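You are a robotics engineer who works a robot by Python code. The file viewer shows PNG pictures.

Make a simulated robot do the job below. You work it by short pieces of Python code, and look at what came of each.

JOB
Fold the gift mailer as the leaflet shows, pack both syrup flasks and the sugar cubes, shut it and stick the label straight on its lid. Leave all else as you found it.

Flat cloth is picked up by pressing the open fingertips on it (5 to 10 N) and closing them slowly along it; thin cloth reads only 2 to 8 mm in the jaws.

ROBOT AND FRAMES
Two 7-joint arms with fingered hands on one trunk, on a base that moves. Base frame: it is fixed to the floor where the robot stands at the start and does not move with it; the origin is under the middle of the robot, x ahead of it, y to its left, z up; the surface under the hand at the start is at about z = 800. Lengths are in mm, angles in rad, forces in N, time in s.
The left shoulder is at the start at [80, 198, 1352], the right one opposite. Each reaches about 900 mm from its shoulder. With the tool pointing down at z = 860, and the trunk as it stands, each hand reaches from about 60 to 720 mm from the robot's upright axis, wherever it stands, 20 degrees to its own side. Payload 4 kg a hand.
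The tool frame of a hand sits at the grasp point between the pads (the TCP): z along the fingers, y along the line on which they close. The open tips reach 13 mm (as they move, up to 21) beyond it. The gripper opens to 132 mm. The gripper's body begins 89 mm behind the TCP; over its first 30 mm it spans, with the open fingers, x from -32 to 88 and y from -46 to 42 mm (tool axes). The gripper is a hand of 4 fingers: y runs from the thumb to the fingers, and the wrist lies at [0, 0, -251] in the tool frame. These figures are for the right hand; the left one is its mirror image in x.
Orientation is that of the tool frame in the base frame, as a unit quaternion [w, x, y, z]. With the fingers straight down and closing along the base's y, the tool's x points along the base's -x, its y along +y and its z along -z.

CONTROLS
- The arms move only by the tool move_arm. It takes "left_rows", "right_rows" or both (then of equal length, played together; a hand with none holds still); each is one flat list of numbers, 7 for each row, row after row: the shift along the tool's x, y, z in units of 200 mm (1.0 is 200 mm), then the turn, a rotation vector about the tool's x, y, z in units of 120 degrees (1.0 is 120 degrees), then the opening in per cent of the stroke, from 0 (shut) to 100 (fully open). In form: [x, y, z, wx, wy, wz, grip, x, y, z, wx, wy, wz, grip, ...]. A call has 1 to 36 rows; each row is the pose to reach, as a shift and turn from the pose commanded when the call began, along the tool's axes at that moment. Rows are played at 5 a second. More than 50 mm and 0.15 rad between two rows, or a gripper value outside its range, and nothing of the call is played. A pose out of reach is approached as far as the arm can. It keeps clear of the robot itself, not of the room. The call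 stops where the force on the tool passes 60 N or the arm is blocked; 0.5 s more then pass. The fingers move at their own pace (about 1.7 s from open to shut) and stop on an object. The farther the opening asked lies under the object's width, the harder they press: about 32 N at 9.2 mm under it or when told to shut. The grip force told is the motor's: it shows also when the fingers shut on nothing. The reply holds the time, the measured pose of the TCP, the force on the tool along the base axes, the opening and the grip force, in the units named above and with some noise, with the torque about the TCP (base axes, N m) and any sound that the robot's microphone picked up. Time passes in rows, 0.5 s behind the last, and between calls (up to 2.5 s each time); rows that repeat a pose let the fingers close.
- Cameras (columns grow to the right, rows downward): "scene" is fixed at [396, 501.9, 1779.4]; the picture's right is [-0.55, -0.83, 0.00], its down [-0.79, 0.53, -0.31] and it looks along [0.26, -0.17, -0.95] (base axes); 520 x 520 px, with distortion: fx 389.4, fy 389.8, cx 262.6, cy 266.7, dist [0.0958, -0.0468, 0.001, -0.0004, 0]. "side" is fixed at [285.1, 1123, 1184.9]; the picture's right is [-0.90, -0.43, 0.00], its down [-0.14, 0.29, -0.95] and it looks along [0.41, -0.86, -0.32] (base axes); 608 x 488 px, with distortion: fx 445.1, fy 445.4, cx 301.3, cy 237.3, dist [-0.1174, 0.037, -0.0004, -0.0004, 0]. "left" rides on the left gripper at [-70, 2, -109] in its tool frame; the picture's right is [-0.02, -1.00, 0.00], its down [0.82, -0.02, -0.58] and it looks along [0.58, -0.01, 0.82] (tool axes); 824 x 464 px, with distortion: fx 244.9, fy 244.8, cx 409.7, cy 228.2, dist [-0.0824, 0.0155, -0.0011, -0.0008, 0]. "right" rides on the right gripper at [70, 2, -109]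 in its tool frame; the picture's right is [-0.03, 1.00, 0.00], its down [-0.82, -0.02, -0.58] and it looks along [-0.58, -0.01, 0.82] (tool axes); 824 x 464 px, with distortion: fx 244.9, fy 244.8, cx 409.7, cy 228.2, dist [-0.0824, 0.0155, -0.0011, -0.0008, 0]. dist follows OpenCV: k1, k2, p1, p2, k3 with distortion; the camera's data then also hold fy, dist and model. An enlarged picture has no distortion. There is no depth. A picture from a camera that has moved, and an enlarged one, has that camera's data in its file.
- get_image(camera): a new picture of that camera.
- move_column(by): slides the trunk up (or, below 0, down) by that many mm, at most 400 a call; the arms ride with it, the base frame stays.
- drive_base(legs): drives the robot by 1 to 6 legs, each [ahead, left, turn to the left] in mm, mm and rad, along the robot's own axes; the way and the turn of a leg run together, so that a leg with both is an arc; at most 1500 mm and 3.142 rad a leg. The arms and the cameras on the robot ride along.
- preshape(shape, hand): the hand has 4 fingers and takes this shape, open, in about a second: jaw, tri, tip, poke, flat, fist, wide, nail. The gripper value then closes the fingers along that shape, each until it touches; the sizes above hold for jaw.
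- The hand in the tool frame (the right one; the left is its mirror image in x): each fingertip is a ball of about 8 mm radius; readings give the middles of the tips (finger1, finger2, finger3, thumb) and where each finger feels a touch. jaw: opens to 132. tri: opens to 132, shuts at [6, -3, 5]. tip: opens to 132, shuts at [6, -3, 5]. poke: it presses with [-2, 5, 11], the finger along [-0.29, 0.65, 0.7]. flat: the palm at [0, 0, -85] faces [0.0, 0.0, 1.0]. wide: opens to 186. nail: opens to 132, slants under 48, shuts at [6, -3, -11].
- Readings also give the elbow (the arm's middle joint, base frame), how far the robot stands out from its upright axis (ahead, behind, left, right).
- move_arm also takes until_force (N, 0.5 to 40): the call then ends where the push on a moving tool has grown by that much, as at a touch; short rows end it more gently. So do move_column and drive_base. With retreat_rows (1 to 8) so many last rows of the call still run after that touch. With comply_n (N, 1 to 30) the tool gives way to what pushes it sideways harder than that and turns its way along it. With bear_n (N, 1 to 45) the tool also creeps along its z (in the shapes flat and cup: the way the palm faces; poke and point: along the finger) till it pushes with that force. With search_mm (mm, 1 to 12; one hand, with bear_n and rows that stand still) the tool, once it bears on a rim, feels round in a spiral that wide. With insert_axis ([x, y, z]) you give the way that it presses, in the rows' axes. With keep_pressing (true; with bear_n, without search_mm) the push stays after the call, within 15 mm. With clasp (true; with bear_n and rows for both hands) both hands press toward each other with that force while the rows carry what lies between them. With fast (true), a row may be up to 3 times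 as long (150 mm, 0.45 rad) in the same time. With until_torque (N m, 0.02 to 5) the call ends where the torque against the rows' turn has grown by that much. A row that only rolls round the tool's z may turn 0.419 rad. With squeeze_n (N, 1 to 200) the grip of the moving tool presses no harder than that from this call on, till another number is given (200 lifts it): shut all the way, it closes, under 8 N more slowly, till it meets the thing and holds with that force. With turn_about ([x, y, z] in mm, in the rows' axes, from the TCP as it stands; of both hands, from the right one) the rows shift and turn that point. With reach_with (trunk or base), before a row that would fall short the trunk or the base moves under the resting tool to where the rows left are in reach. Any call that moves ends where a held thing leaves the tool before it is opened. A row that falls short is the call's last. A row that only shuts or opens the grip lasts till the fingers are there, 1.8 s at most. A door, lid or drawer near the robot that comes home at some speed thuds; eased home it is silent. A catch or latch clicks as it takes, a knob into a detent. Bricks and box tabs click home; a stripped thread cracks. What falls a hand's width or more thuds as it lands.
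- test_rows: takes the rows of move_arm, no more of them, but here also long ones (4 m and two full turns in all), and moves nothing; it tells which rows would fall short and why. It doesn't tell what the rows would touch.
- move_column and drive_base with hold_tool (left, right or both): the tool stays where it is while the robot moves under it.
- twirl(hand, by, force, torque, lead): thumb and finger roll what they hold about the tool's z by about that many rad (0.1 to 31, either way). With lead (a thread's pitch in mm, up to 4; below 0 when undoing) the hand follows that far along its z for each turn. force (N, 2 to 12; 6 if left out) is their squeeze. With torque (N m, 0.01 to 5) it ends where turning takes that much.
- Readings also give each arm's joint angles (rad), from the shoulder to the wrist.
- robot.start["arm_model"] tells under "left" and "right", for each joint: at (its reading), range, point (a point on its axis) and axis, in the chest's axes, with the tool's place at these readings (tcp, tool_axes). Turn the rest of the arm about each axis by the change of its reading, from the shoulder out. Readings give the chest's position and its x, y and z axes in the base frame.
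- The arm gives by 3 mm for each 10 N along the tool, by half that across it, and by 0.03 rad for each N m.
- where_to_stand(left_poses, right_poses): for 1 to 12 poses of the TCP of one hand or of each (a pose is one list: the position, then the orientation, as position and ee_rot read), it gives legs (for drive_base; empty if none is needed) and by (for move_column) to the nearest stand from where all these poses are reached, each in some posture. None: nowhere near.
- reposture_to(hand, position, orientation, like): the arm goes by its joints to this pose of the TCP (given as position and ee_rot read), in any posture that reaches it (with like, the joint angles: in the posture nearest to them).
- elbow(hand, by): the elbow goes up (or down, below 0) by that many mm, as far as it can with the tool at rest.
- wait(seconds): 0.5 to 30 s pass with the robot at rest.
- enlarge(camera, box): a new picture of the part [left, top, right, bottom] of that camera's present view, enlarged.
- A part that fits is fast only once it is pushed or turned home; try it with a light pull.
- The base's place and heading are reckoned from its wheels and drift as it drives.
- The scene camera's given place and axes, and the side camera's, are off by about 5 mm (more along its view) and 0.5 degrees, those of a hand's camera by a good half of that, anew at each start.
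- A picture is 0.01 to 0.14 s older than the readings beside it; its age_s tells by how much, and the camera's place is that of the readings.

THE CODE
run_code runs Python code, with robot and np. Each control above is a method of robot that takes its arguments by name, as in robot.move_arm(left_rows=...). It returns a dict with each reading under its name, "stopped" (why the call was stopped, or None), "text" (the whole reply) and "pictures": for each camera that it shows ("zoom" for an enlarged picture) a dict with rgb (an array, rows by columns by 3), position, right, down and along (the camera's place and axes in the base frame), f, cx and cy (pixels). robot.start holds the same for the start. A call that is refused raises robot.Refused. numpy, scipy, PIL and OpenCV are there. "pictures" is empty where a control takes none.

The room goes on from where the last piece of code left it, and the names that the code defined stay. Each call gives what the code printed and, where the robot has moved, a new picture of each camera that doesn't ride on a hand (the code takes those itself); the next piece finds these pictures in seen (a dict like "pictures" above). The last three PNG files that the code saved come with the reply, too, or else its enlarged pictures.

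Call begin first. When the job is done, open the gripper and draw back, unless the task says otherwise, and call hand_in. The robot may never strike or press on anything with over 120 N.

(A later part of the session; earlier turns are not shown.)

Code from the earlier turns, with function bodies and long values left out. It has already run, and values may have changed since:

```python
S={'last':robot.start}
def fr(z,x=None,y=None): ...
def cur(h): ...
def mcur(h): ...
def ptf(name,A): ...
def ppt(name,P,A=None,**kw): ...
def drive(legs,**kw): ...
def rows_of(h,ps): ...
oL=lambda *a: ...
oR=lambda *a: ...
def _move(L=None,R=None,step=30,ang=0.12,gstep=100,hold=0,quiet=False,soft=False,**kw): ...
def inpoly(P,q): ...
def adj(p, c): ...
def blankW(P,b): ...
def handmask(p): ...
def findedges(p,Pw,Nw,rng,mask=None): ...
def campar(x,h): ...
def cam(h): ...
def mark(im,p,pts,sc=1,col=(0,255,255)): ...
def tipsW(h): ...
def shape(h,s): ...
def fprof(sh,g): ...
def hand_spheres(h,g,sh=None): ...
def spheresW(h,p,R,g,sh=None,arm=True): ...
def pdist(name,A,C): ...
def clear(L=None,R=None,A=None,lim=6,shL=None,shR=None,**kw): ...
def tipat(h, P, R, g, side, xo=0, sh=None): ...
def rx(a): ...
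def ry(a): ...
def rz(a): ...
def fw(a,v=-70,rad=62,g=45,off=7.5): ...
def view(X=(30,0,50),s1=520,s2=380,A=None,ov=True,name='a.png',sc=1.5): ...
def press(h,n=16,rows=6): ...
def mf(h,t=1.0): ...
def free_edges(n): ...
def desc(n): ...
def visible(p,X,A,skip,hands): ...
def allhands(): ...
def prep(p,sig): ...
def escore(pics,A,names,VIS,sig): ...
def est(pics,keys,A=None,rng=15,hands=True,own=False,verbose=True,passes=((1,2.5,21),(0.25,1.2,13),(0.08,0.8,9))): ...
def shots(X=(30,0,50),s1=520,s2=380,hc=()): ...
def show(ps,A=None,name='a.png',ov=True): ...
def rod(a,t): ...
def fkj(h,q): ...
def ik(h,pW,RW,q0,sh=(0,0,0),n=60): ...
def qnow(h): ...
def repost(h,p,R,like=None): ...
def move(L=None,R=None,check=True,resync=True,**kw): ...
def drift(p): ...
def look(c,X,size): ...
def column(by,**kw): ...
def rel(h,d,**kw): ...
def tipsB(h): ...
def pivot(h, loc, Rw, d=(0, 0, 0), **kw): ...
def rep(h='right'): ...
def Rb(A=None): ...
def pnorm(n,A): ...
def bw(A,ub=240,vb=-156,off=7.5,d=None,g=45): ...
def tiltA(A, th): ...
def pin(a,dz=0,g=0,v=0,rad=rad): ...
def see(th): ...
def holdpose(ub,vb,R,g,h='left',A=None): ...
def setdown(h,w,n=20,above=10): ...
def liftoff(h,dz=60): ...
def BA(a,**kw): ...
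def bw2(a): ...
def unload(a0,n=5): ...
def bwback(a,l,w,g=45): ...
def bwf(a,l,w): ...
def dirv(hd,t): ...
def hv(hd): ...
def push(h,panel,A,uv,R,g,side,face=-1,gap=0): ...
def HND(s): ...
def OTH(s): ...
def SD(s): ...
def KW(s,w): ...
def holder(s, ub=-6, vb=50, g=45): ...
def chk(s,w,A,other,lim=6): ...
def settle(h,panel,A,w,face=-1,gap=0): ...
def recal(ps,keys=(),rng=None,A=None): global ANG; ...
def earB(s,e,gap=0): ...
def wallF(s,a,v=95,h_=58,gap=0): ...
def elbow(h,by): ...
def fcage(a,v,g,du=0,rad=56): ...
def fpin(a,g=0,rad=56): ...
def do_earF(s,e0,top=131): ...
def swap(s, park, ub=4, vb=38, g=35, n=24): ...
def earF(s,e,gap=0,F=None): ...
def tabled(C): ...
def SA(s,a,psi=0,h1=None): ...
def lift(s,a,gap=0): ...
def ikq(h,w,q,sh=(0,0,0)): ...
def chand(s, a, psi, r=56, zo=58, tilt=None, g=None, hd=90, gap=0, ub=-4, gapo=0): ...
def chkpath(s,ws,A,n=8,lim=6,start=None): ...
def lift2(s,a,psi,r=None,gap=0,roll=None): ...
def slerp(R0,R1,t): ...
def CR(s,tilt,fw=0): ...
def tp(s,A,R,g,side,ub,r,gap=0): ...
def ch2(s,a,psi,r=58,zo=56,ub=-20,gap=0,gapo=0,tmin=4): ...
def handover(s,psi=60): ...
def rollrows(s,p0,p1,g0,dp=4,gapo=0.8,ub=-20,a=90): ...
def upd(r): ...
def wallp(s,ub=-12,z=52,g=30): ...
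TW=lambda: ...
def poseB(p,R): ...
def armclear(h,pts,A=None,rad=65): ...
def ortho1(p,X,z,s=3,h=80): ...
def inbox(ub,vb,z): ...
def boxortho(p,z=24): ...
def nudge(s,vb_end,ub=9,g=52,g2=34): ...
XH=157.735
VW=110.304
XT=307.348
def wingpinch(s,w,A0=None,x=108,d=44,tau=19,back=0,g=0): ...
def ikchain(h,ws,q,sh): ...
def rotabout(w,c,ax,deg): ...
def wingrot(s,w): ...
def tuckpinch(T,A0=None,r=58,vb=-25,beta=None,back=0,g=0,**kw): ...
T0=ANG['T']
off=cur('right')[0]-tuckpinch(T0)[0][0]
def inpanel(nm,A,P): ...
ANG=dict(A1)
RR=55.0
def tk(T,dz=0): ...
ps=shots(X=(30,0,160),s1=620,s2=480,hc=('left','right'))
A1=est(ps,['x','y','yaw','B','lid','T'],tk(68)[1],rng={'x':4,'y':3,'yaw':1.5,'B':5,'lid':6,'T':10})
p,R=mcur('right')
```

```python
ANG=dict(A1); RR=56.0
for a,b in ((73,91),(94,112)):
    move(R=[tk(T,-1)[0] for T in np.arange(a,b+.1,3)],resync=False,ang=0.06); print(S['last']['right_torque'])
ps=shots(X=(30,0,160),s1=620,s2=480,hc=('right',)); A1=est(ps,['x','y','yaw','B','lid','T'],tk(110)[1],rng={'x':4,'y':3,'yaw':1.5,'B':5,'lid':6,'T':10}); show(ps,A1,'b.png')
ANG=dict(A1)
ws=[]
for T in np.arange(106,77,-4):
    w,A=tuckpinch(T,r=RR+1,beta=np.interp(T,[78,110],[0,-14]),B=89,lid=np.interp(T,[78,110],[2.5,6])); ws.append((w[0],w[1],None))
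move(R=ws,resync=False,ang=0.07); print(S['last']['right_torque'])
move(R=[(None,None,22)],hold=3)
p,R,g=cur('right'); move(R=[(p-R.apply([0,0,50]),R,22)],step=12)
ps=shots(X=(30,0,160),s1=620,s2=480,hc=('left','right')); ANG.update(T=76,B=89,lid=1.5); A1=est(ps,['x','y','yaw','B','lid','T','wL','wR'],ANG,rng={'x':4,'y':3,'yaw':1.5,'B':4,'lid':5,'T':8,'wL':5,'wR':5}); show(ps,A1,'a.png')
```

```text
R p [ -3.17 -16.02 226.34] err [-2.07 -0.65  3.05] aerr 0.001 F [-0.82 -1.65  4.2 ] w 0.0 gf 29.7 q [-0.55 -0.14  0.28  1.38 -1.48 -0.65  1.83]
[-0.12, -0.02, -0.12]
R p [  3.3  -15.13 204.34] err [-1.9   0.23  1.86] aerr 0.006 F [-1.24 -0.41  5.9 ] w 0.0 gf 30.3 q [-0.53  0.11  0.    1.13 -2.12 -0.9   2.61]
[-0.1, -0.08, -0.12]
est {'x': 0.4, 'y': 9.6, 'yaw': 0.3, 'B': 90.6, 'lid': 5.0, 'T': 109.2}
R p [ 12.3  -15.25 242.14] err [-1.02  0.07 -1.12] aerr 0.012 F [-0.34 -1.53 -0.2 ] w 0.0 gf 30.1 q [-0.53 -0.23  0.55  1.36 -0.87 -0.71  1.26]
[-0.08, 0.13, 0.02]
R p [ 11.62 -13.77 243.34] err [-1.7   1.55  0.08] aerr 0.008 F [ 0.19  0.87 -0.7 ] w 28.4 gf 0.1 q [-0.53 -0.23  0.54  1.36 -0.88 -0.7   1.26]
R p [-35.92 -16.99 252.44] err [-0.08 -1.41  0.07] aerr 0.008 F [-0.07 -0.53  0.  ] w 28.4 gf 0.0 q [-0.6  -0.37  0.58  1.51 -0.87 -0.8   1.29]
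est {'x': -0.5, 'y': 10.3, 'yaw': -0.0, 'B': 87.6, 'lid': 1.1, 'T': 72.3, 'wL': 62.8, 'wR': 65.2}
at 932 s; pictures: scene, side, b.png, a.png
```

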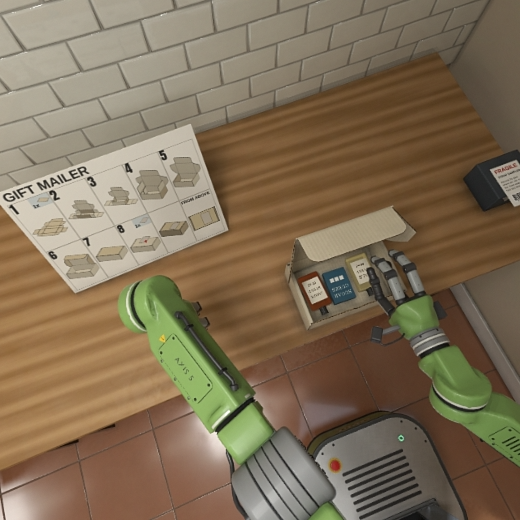

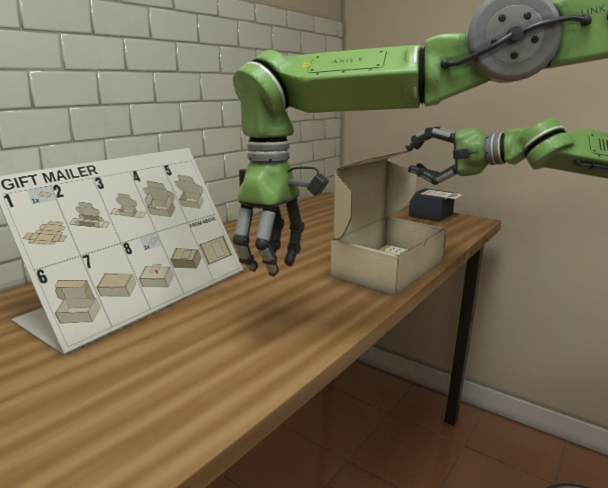

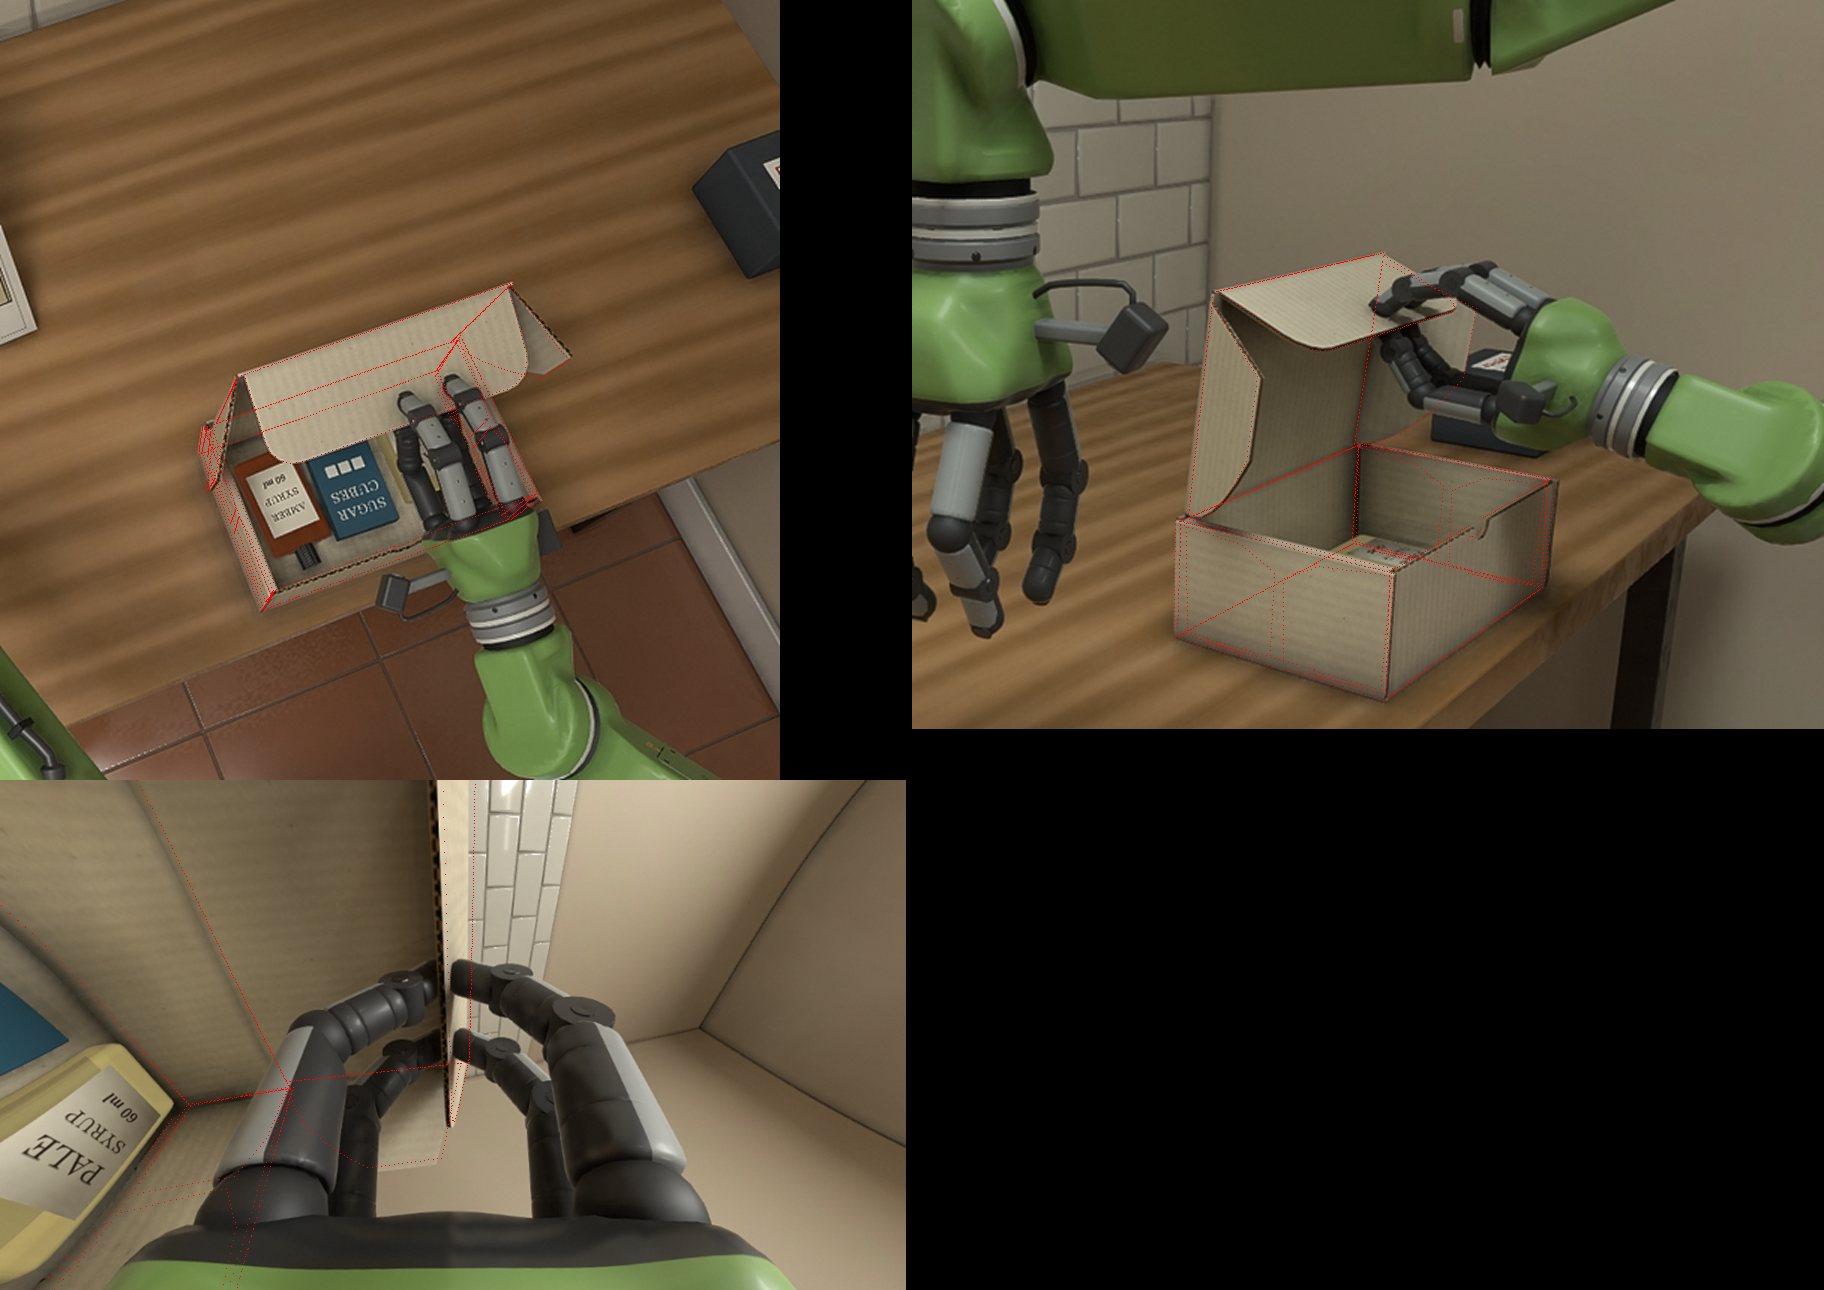

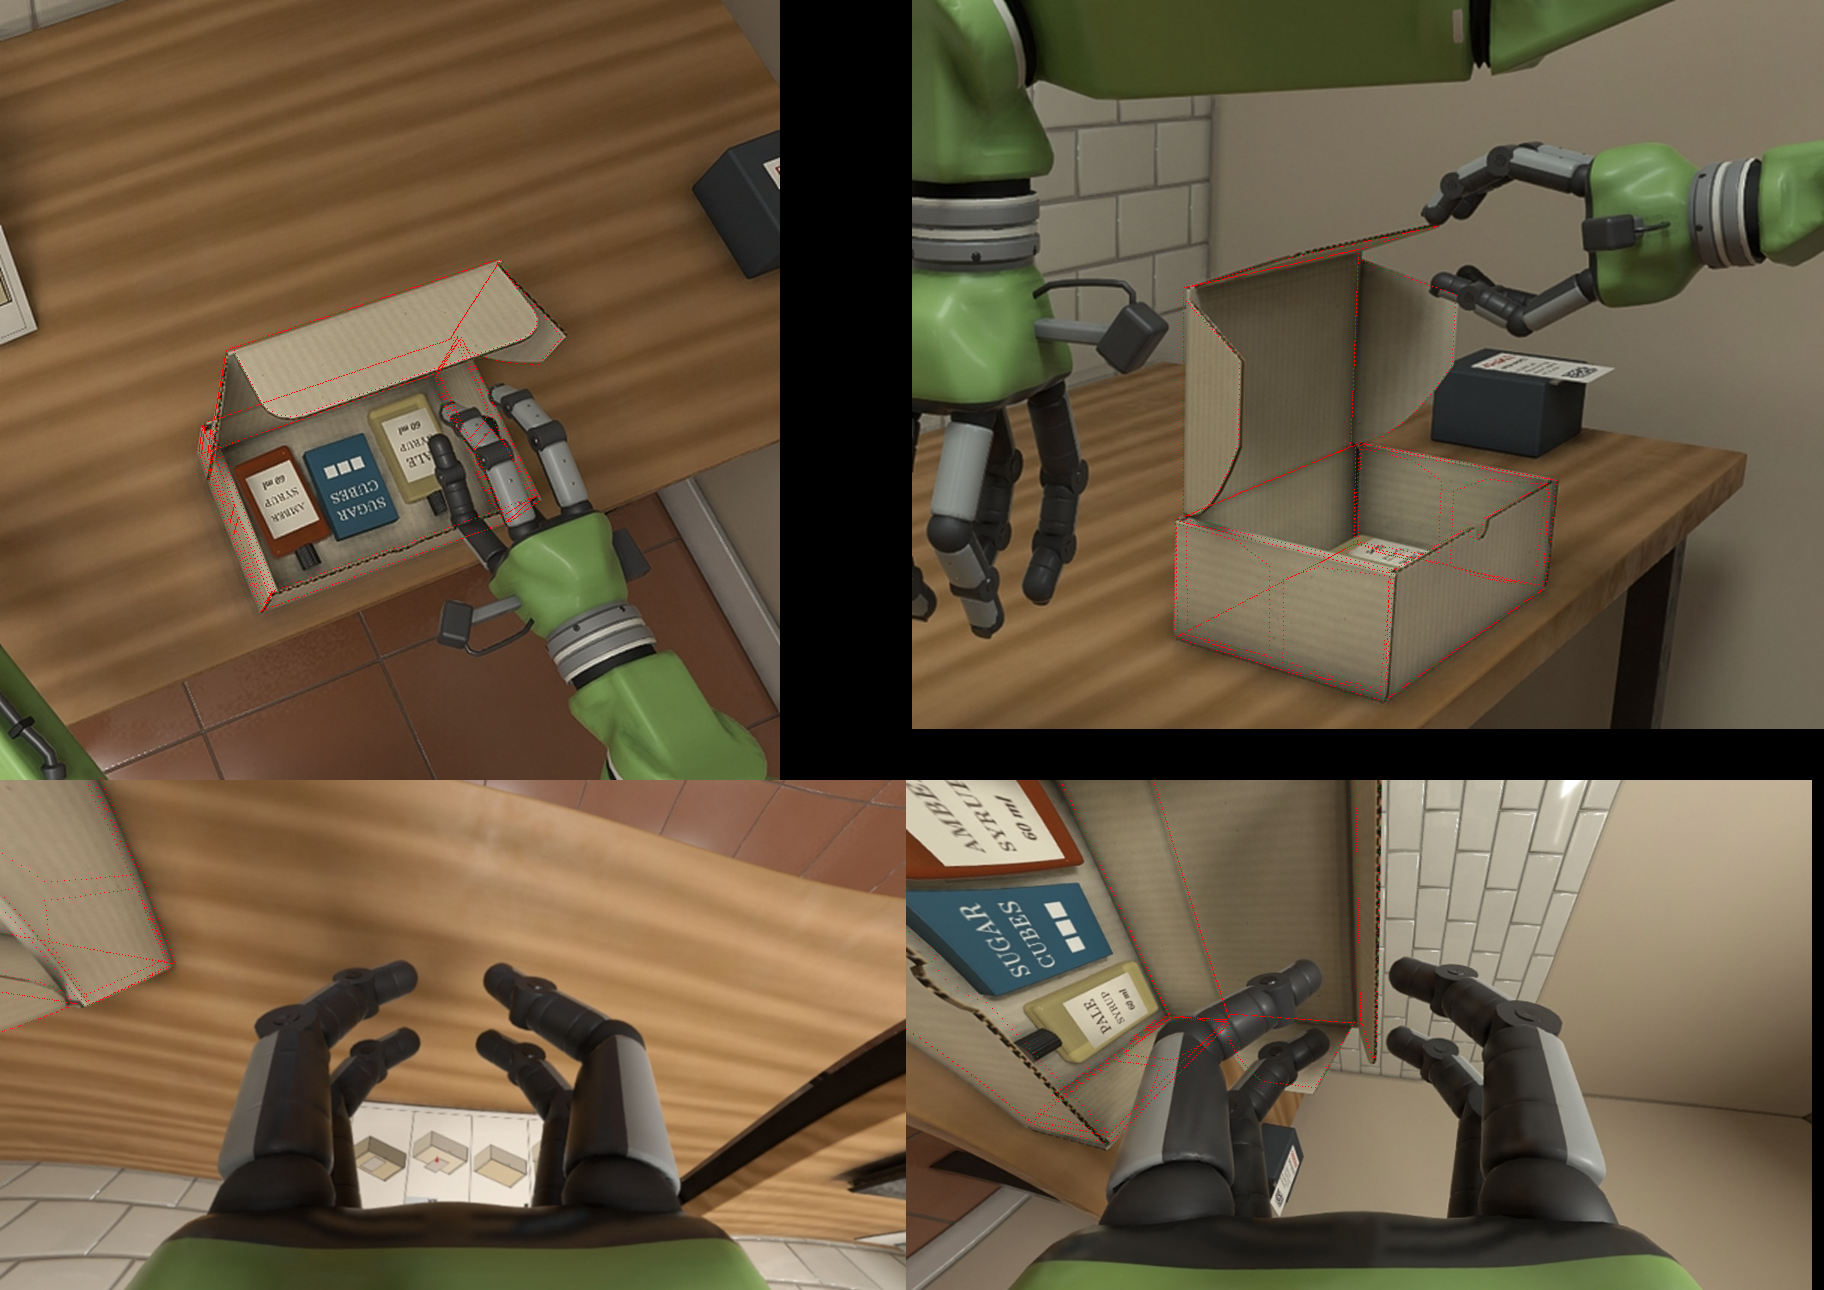

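```python
ANG=dict(A1,y=9.8,x=0.0,yaw=0.1)
def LA(phi,w,A0=None,B=None):
    A0=A0 or ANG; B=np.interp(phi,[80,91.3],[91,87.6]) if B is None else B
    return dict(A0,B=B,lid=180-phi-B,wL=w,wR=w)
def diag(s,phi,w,xa=None,tilt=None,g=40,th=50,gap=0,out=0,A0=None):
    A=LA(phi,w,A0); h=HND(s); Rl=ptf('lid',A)[0]; ex=Rl.apply([1,0,0.]); ev=Rl.apply([0,s,0.]); en=Rl.apply([0,0,1.])
    tilt=np.interp(phi,[50,91],[36,6]) if tilt is None else tilt; xa=np.interp(phi,[50,91],[104,114]) if xa is None else xa
    z=Rb(A).apply(dirv(0,tilt)); f=np.cross(ev*s,z); f=f if f@en>0 else -f   # forward-ish, normal to z
    t=np.radians(th); yy=ev*np.cos(t)+f*np.sin(t); c=-ev*np.sin(t)+f*np.cos(t)  # A->B direction, camera side
    R=fr(z,x=(c if h=='right' else -c)); hs,zt=fprof('jaw',g)[2]
    A1_=ppt('lid',[XH+xa,0,-7.5-gap],A); B1=A1_+yy*2*hs
    Rw,tw=ptf('w'+SD(s),A); nw=Rw.apply([0,0,1.]); d=(B1-tw)@nw   # want -7.5
    k=(-7.5-d)/(ev@nw)+out; A1_=A1_+ev*k; B1=B1+ev*k
    P=(A1_+B1)/2-c*18-z*zt
    info=(np.round(inpanel('lid',A,A1_)-[XH,0,0]),np.round(inpanel('w'+SD(s),A,B1)-[XH,s*VW,0]),round(B1[2]))
    return (P,R,g),A,info
for sh in ((60,10,-60),):
    q=qnow('left')
    for phi,w,kw in ((91.3,62,dict(gap=6,out=6)),(91.3,62,{}),(91.3,93,{}),(80,93,{}),(65,93,{}),(50,93,{}),(43,91,dict(tilt=36)),(36,89,dict(tilt=36,out=6))):
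        W_,A,info=diag(1,phi,w,**kw); W2=diag(-1,phi,w,**kw)[0]; q,t=ikq('left',W_,q,sh)
        print(phi,w,W_[0].round(0),info,t,[c for c in clear(L=W_,R=W2,A=A,lim=8) if not c.startswith('R.')])
```

```text
91.3 62 [ 82. 148. 200.] (array([114., 102., -13.]), array([107.,  49., -13.]), 190) [-0.12  0.43  1.08  0.28  0.69 -2.08  0.12] e0.000 wr[ 55.84 147.74 449.42] ['L.dist+-lid 8', 'L.tip+-lid 6', 'L.dist--wL 5', 'L.mid--wL 7', 'L.tip--wL 5']
91.3 62 [ 76. 145. 200.] (array([114.,  99.,  -7.]), array([107.,  53.,  -7.]), 191) [-0.13  0.39  1.12  0.29  0.7  -2.09  0.13] e0.000 wr[ 49.87 144.95 449.64] ['L.dist+-lid 2', 'L.mid+-lid 6', 'L.tip+-lid 0', 'L.dist--wL -0', 'L.mid--wL 4', 'L.tip+-wL 6', 'L.tip--wL -0', 'L.mid+-T 7']
91.3 93 [ 76. 119. 200.] (array([114.,  73.,  -7.]), array([107.,  43.,  -8.]), 191) [-0.17  0.42  1.1   0.27  0.69 -2.08  0.17] e0.000 wr[ 49.9  118.6  449.56] ['L.dist+-lid 2', 'L.mid+-lid 6', 'L.tip+-lid 0', 'L.dist--wL 2', 'L.tip--wL 0', 'L.mid+-T 7']
80 93 [ 49. 119. 195.] (array([111.,  73.,  -7.]), array([108.,  43.,  -8.]), 181) [-0.2   0.05  1.34  0.49  0.61 -2.    0.14] e0.000 wr[-12.04 118.47 438.71] ['L.dist+-lid 2', 'L.mid+-lid 7', 'L.tip+-lid 0', 'L.dist--wL 2', 'L.tip--wL 0']
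65 93 [ 22. 119. 182.] (array([108.,  73.,  -7.]), array([108.,  43.,  -8.]), 161) [-0.23 -0.33  1.44  0.79  0.46 -1.78  0.07] e0.000 wr[-84.2  118.34 409.8 ] ['L.dist+-lid 2', 'L.tip+-lid -0', 'L.dist--wL 2', 'L.tip--wL 0']
50 93 [  0. 118. 163.] (array([104.,  73.,  -7.]), array([108.,  43.,  -7.]), 137) [-0.27 -0.62  1.41  1.07  0.26 -1.48 -0.  ] e0.000 wr[-147.62  118.23  366.5 ] ['L.dist+-lid 3', 'L.tip+-lid -0', 'L.dist--wL 2', 'L.tip--wL -0']
43 91 [-10. 120. 155.] (array([104.,  74.,  -8.]), array([114.,  42.,  -7.]), 129) [-0.27 -0.66  1.4   1.1   0.25 -1.46 -0.01] e0.001 wr[-157.63  119.78  358.81] ['L.dist+-lid 3', 'L.tip+-lid 0', 'L.dist--wL 2', 'L.tip--wL -0']
36 89 [-19. 127. 146.] (array([104.,  82.,  -7.]), array([120.,  41., -13.]), 120) [-0.26 -0.71  1.39  1.13  0.25 -1.43 -0.03] e0.000 wr[-166.49  127.17  349.43] ['L.dist+-lid 4', 'L.tip+-lid -0', 'L.dist--wL 8', 'L.tip--wL 6']
at 932 s; pictures: none, as the robot has not moved
```

```python
ws=[(np.array([-70,-60,290.]),oR(90,55,0),40),(np.array([-60,-200,280.]),oR(105,25,0),40),(np.array([-40,-270,265.]),oR(140,6,0),40)]
print(chkpath(-1,ws,ANG,lim=12))
move(R=ws,step=20); move(L=[([-40,290,265],oL(-140,6,0),40)],step=20)
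column(-60); drive([[60,10,0]])
ps=shots(X=(30,0,130),s1=620,s2=480,hc=('left','right')); recal(ps,['B','lid','T','wL','wR'],rng={'B':3,'lid':3,'T':4,'wL':4,'wR':4})
phi0=180-ANG['B']-ANG['lid']; print(phi0)
P_={s:[diag(s,phi0,62,gap=8,out=70)[0],diag(s,phi0,62,gap=6,out=8)[0]] for s in (1,-1)}
for s in (1,-1): print(chkpath(s,P_[s],ANG,lim=4))
move(L=P_[1],R=P_[-1],step=15)
ps=shots(X=(30,0,130),s1=620,s2=480,hc=('left','right')); show(ps,ANG,'a.png')
```

```text
{}
R p [ -38.2  -269.37  264.24] err [ 1.8   0.63 -0.76] aerr 0.008 F [-0.22  0.05 -0.2 ] w 52.2 gf 0.0 q [ 0.16  0.11  1.15  0.74  0.96 -2.44 -0.08]
L p [-40.27 290.01 266.34] err [-0.27  0.01  1.34] aerr 0.008 F [ 0.61 -0.36  0.5 ] w 52.4 gf 0.0 q [ 0.18  0.09  1.37  0.42  0.83 -2.25 -0.25]
chest z 547.8427328014736 None
base [-565.63    9.89] 0.57090025539949 None []
est {'x': -1.1, 'y': 10.5, 'yaw': -0.0, 'B': 87.8, 'lid': 1.0, 'T': 71.6, 'wL': 62.9, 'wR': 63.0}
est {'x': -1.1, 'y': 7.7, 'yaw': 0.0}
drift [ 4.06 -4.17 -0.1 ]
91.21
{}
{}
L p [ 79.45 146.66 201.74] err [-1.71 -1.43  2.21] aerr 0.007 F [0.02 0.32 0.1 ] w 52.5 gf 0.1 q [-0.12  0.38  1.12  0.3   0.7  -2.09  0.13]
R p [  78.28 -131.62  199.94] err [-2.8  -0.04  0.41] aerr 0.002 F [-0.34 -0.29 -0.8 ] w 52.2 gf 0.2 q [-0.1   0.39  0.93  0.59  0.81 -2.26  0.21]
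at 946 s; pictures: scene, side, a.png
```

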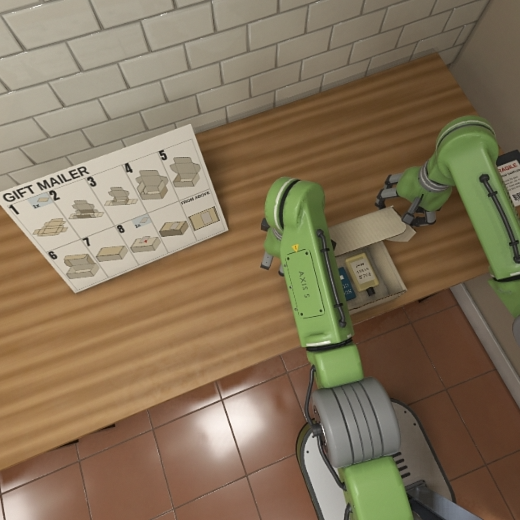

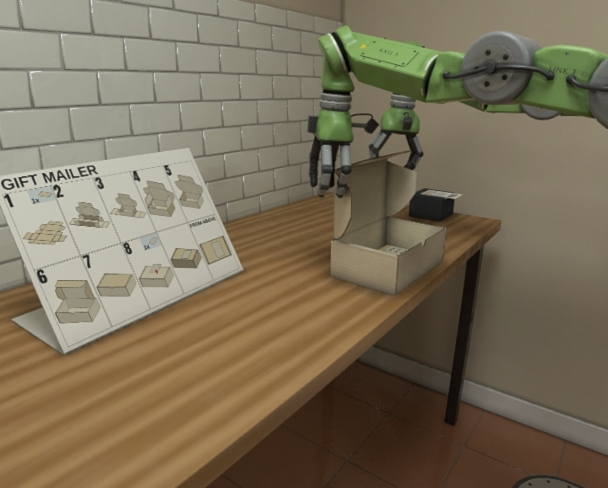

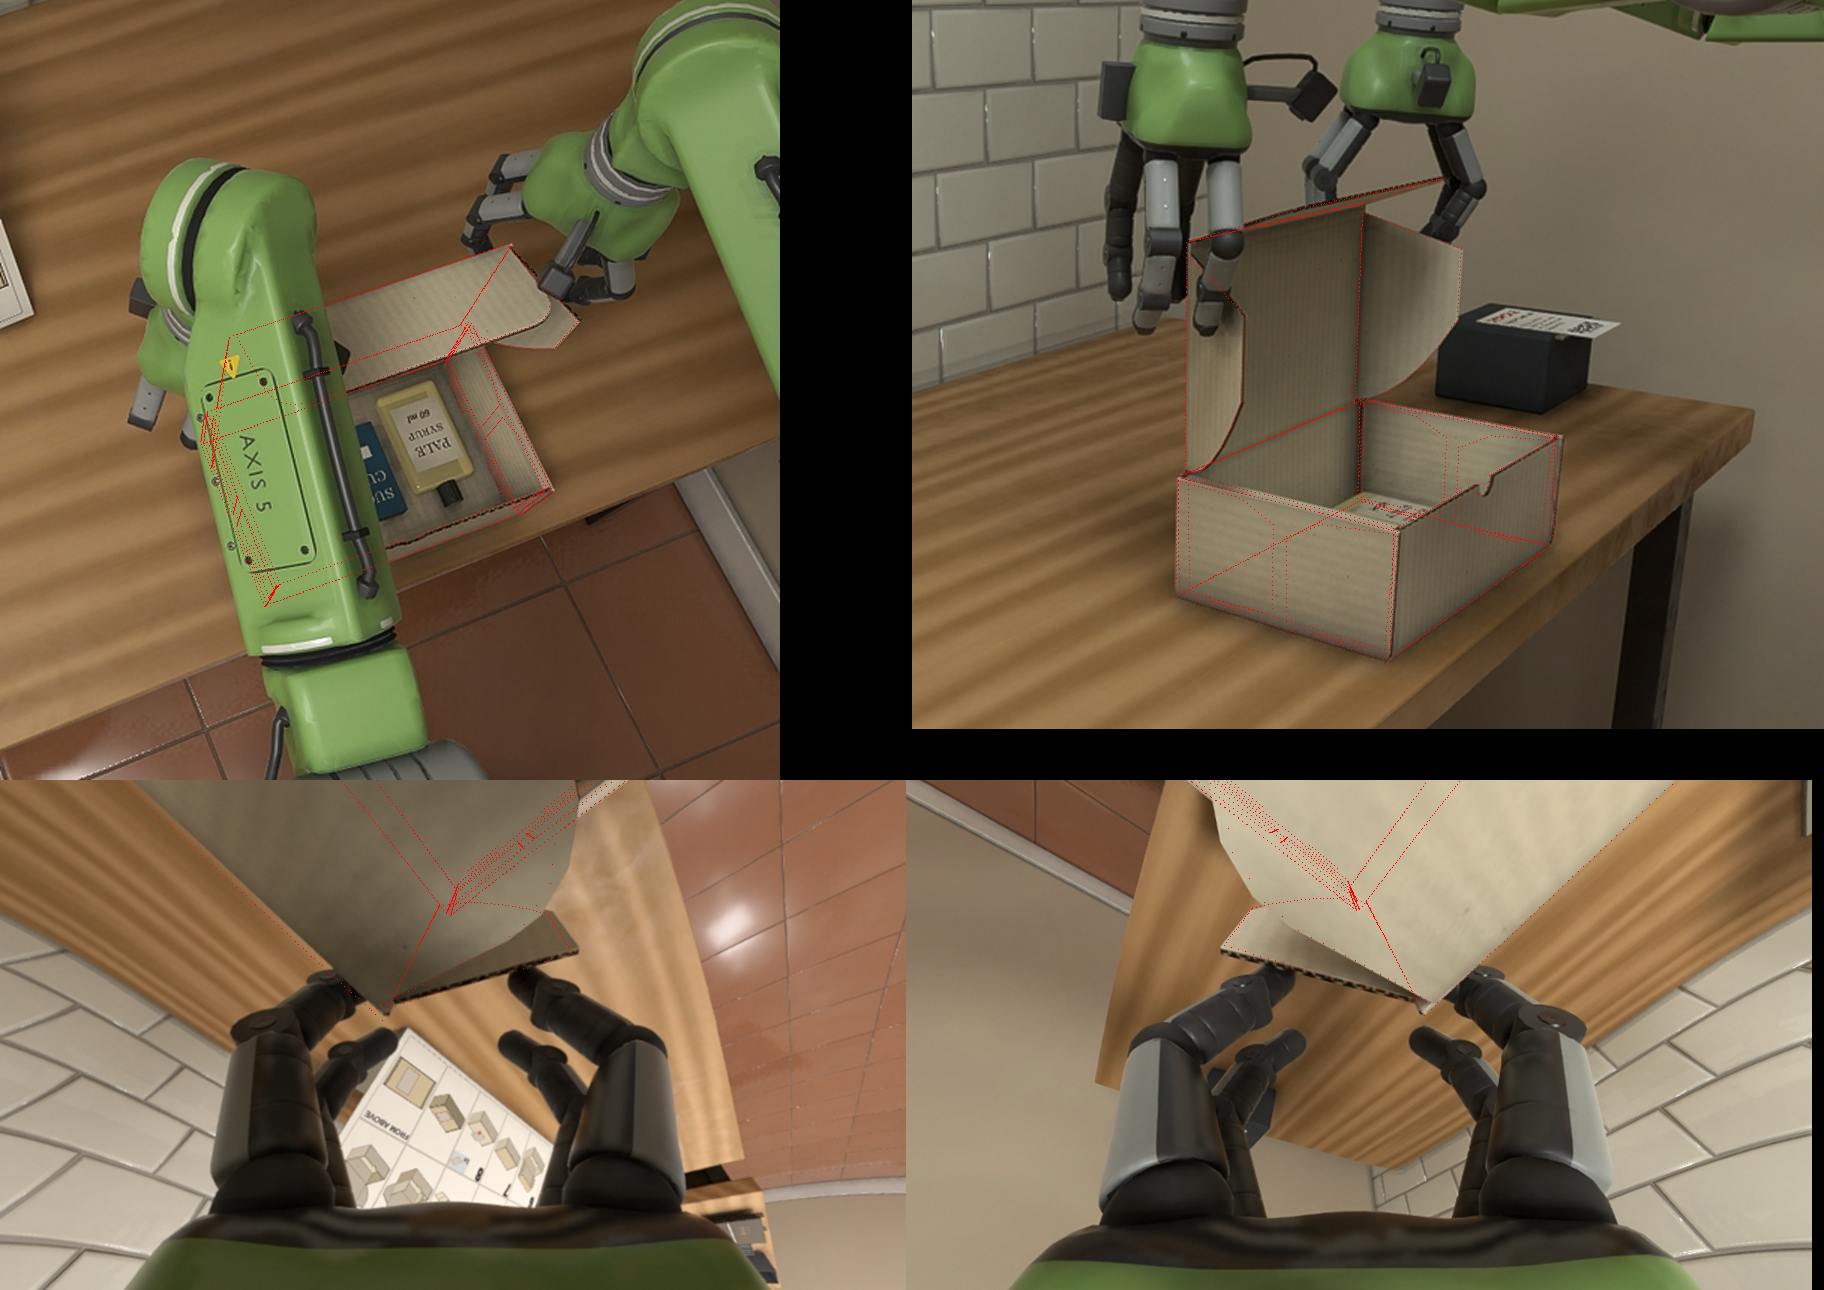

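```python
def both(seq,**kw):
    return move(L=[diag(1,*a,**k)[0] for a,k in seq],R=[diag(-1,*a,**k)[0] for a,k in seq],**kw)
both([((phi0,w),dict(gap=1.5)) for w in (64,70,76,82,88,94)],step=3,resync=False); print(mf('left'),S['last'].get('left_touch'),S['last'].get('right_touch'))
ps=shots(X=(30,0,130),s1=620,s2=480,hc=('left','right')); A1=est(ps,['x','y','yaw','B','lid','T','wL','wR'],LA(phi0,93),rng={'x':3,'y':3,'yaw':1.5,'B':3,'lid':6,'T':4,'wL':7,'wR':7}); show(ps,A1,'a.png')
```

```text
L p [ 73.63 115.52 202.64] err [-3.03 -0.79  3.01] aerr 0.004 F [0.12 1.99 0.5 ] w 51.9 gf 0.1 q [-0.18  0.39  1.13  0.29  0.69 -2.09  0.18]
R p [ 74.84 -99.71 203.04] err [-1.76  0.1   3.41] aerr 0.004 F [ 0.19 -2.01 -1.5 ] w 52.8 gf 0.2 q [-0.15  0.39  0.94  0.57  0.8  -2.25  0.27]
[ 0.27  1.78 -0.34] [[-22.7, 29.5, 4.3], None, None, [-22.9, -29.5, 5.1]] [[23.1, 29.0, 4.4], None, None, [22.5, -29.8, 5.2]]
est {'x': -1.3, 'y': 8.9, 'yaw': 0.1, 'B': 87.8, 'lid': 1.2, 'T': 69.7, 'wL': 93.2, 'wR': 93.3}
at 950 s; pictures: scene, side, a.png
```

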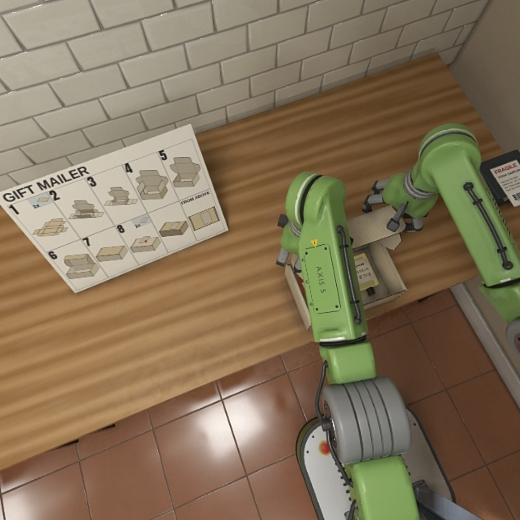

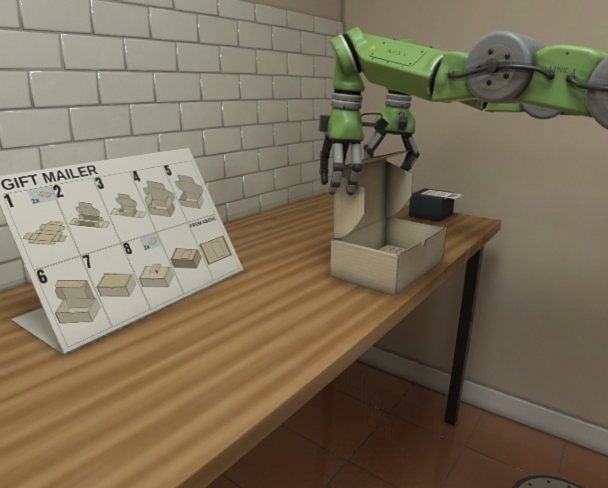

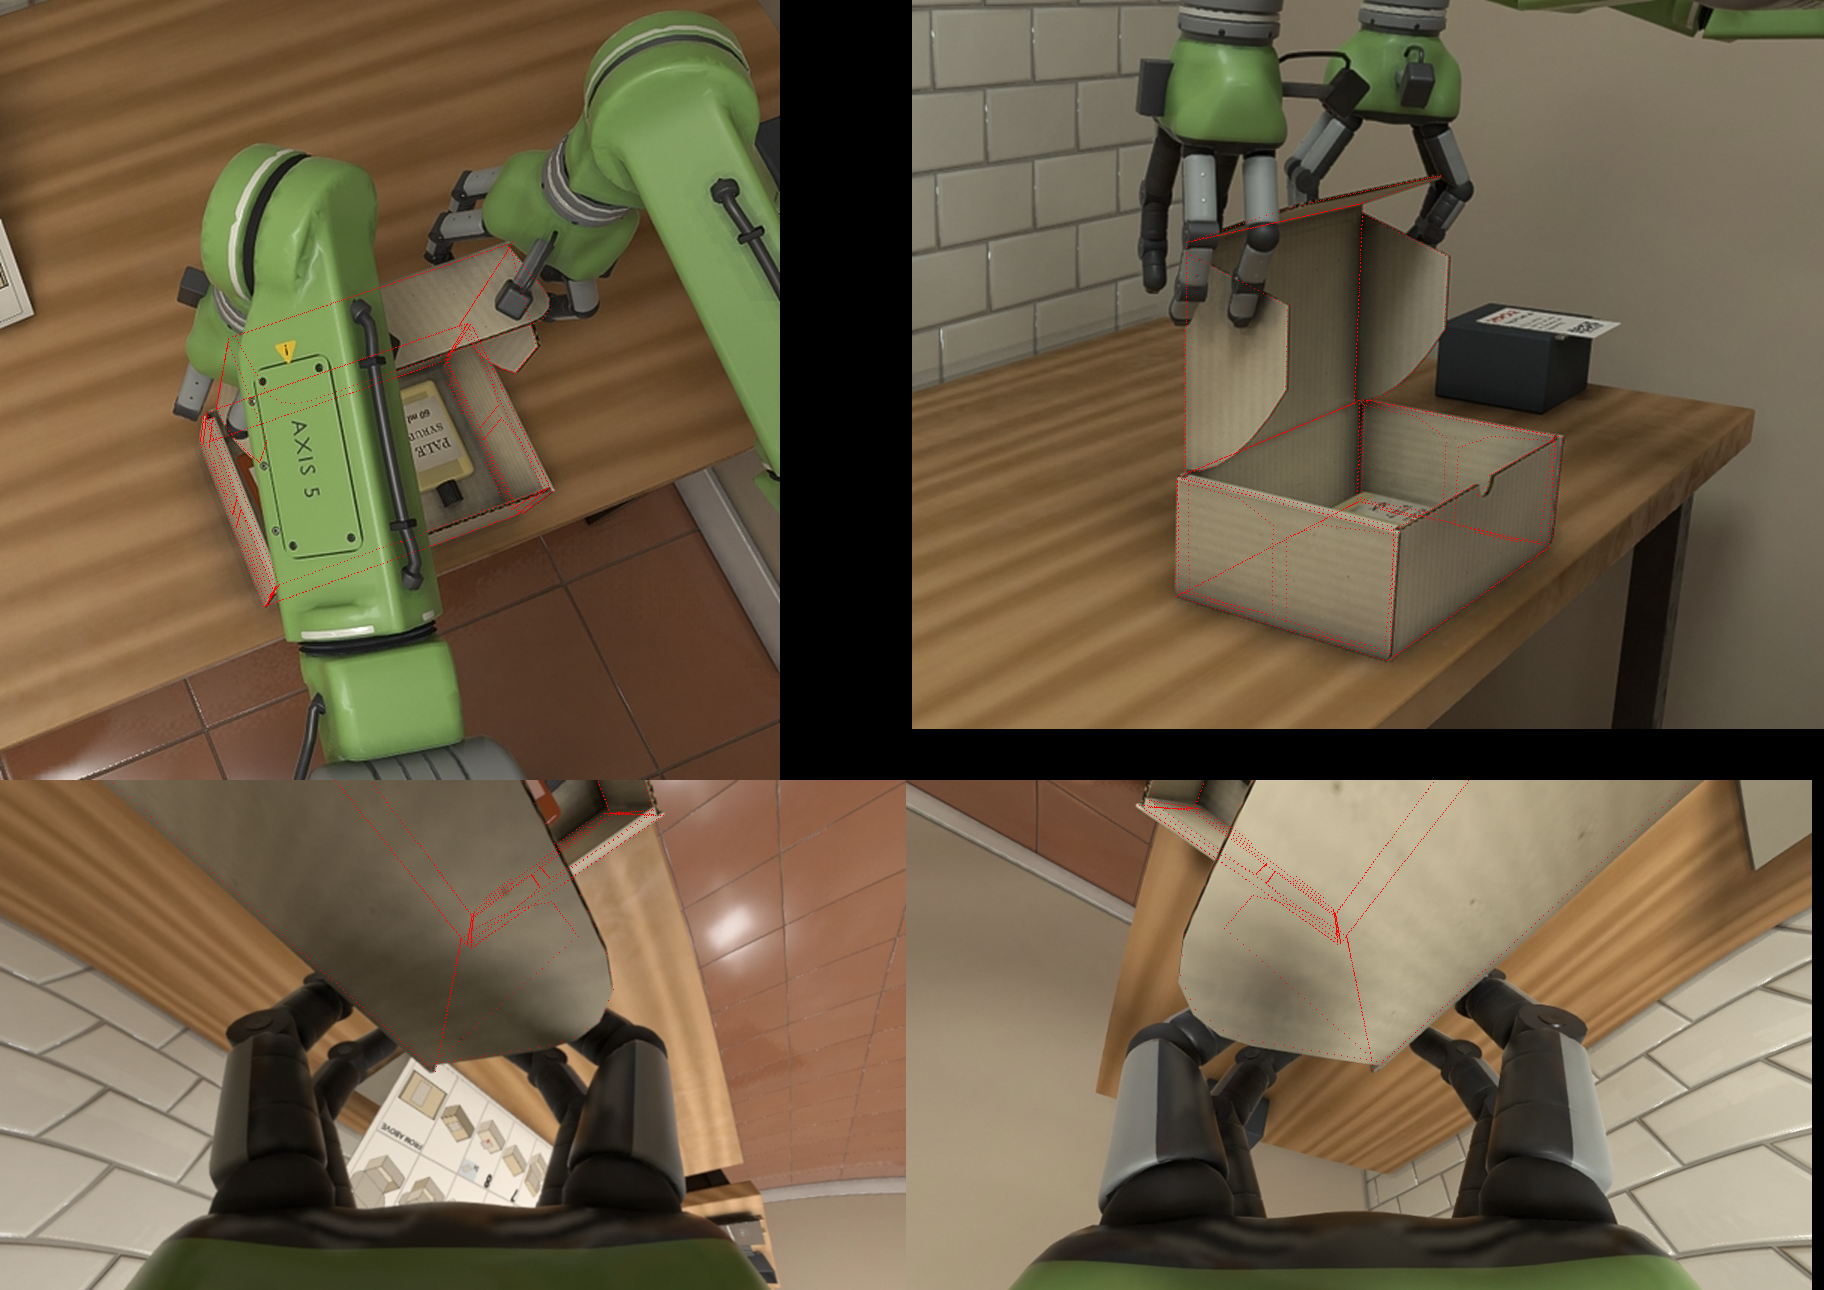

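```python
for phis in ((88,85,82,79),(76,73,70),(67,64,61)):
    both([((p,94),{}) for p in phis],step=3,resync=False)
    f=np.array(S['last']['left_contact_force'])+np.array(S['last']['right_contact_force'])
    if np.linalg.norm(f)>10: print('high',f); break
ps=shots(X=(20,0,110),s1=560,s2=420,hc=('left','right')); A1=est(ps,['x','y','yaw','B','lid','T','wL','wR'],LA(phis[-1],93),rng={'x':5,'y':3,'yaw':1.5,'B':3,'lid':6,'T':4,'wL':5,'wR':5}); show(ps,A1,'a.png')
```

```text
L p [ 43.29 116.08 198.14] err [-2.96 -0.12  3.84] aerr 0.004 F [0.56 1.89 0.3 ] w 52.4 gf 0.0 q [-0.2   0.    1.37  0.53  0.62 -2.01  0.16]
R p [  43.43 -100.65  196.84] err [-2.76 -0.98  2.54] aerr 0.003 F [ 0.1  -1.21  0.2 ] w 53.0 gf 0.1 q [-0.18  0.06  1.1   0.86  0.73 -2.2   0.24]
L p [ 26.26 114.92 190.84] err [-3.53 -1.28  3.71] aerr 0.004 F [0.15 0.65 0.6 ] w 52.2 gf 0.1 q [-0.22 -0.23  1.43  0.72  0.53 -1.89  0.11]
R p [  27.45 -101.04  189.34] err [-2.28 -1.38  2.21] aerr 0.004 F [0.51 0.02 0.5 ] w 52.8 gf 0.1 q [-0.2  -0.12  1.11  1.07  0.63 -2.08  0.19]
L p [ 11.71 115.4  181.24] err [-3.19 -0.79  3.63] aerr 0.002 F [0.53 0.75 0.6 ] w 52.7 gf 0.1 q [-0.25 -0.43  1.44  0.91  0.42 -1.74  0.07]
R p [  12.53 -101.16  180.04] err [-2.3  -1.5   2.43] aerr 0.004 F [ 1.53 -0.75  0.5 ] w 51.0 gf 0.0 q [-0.22 -0.27  1.08  1.25  0.52 -1.92  0.12]
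est {'x': -7.3, 'y': 6.3, 'yaw': 1.3, 'B': 89.3, 'lid': 25.6, 'T': 70.3, 'wL': 99.7, 'wR': 86.3}
at 957 s; pictures: scene, side, a.png
```

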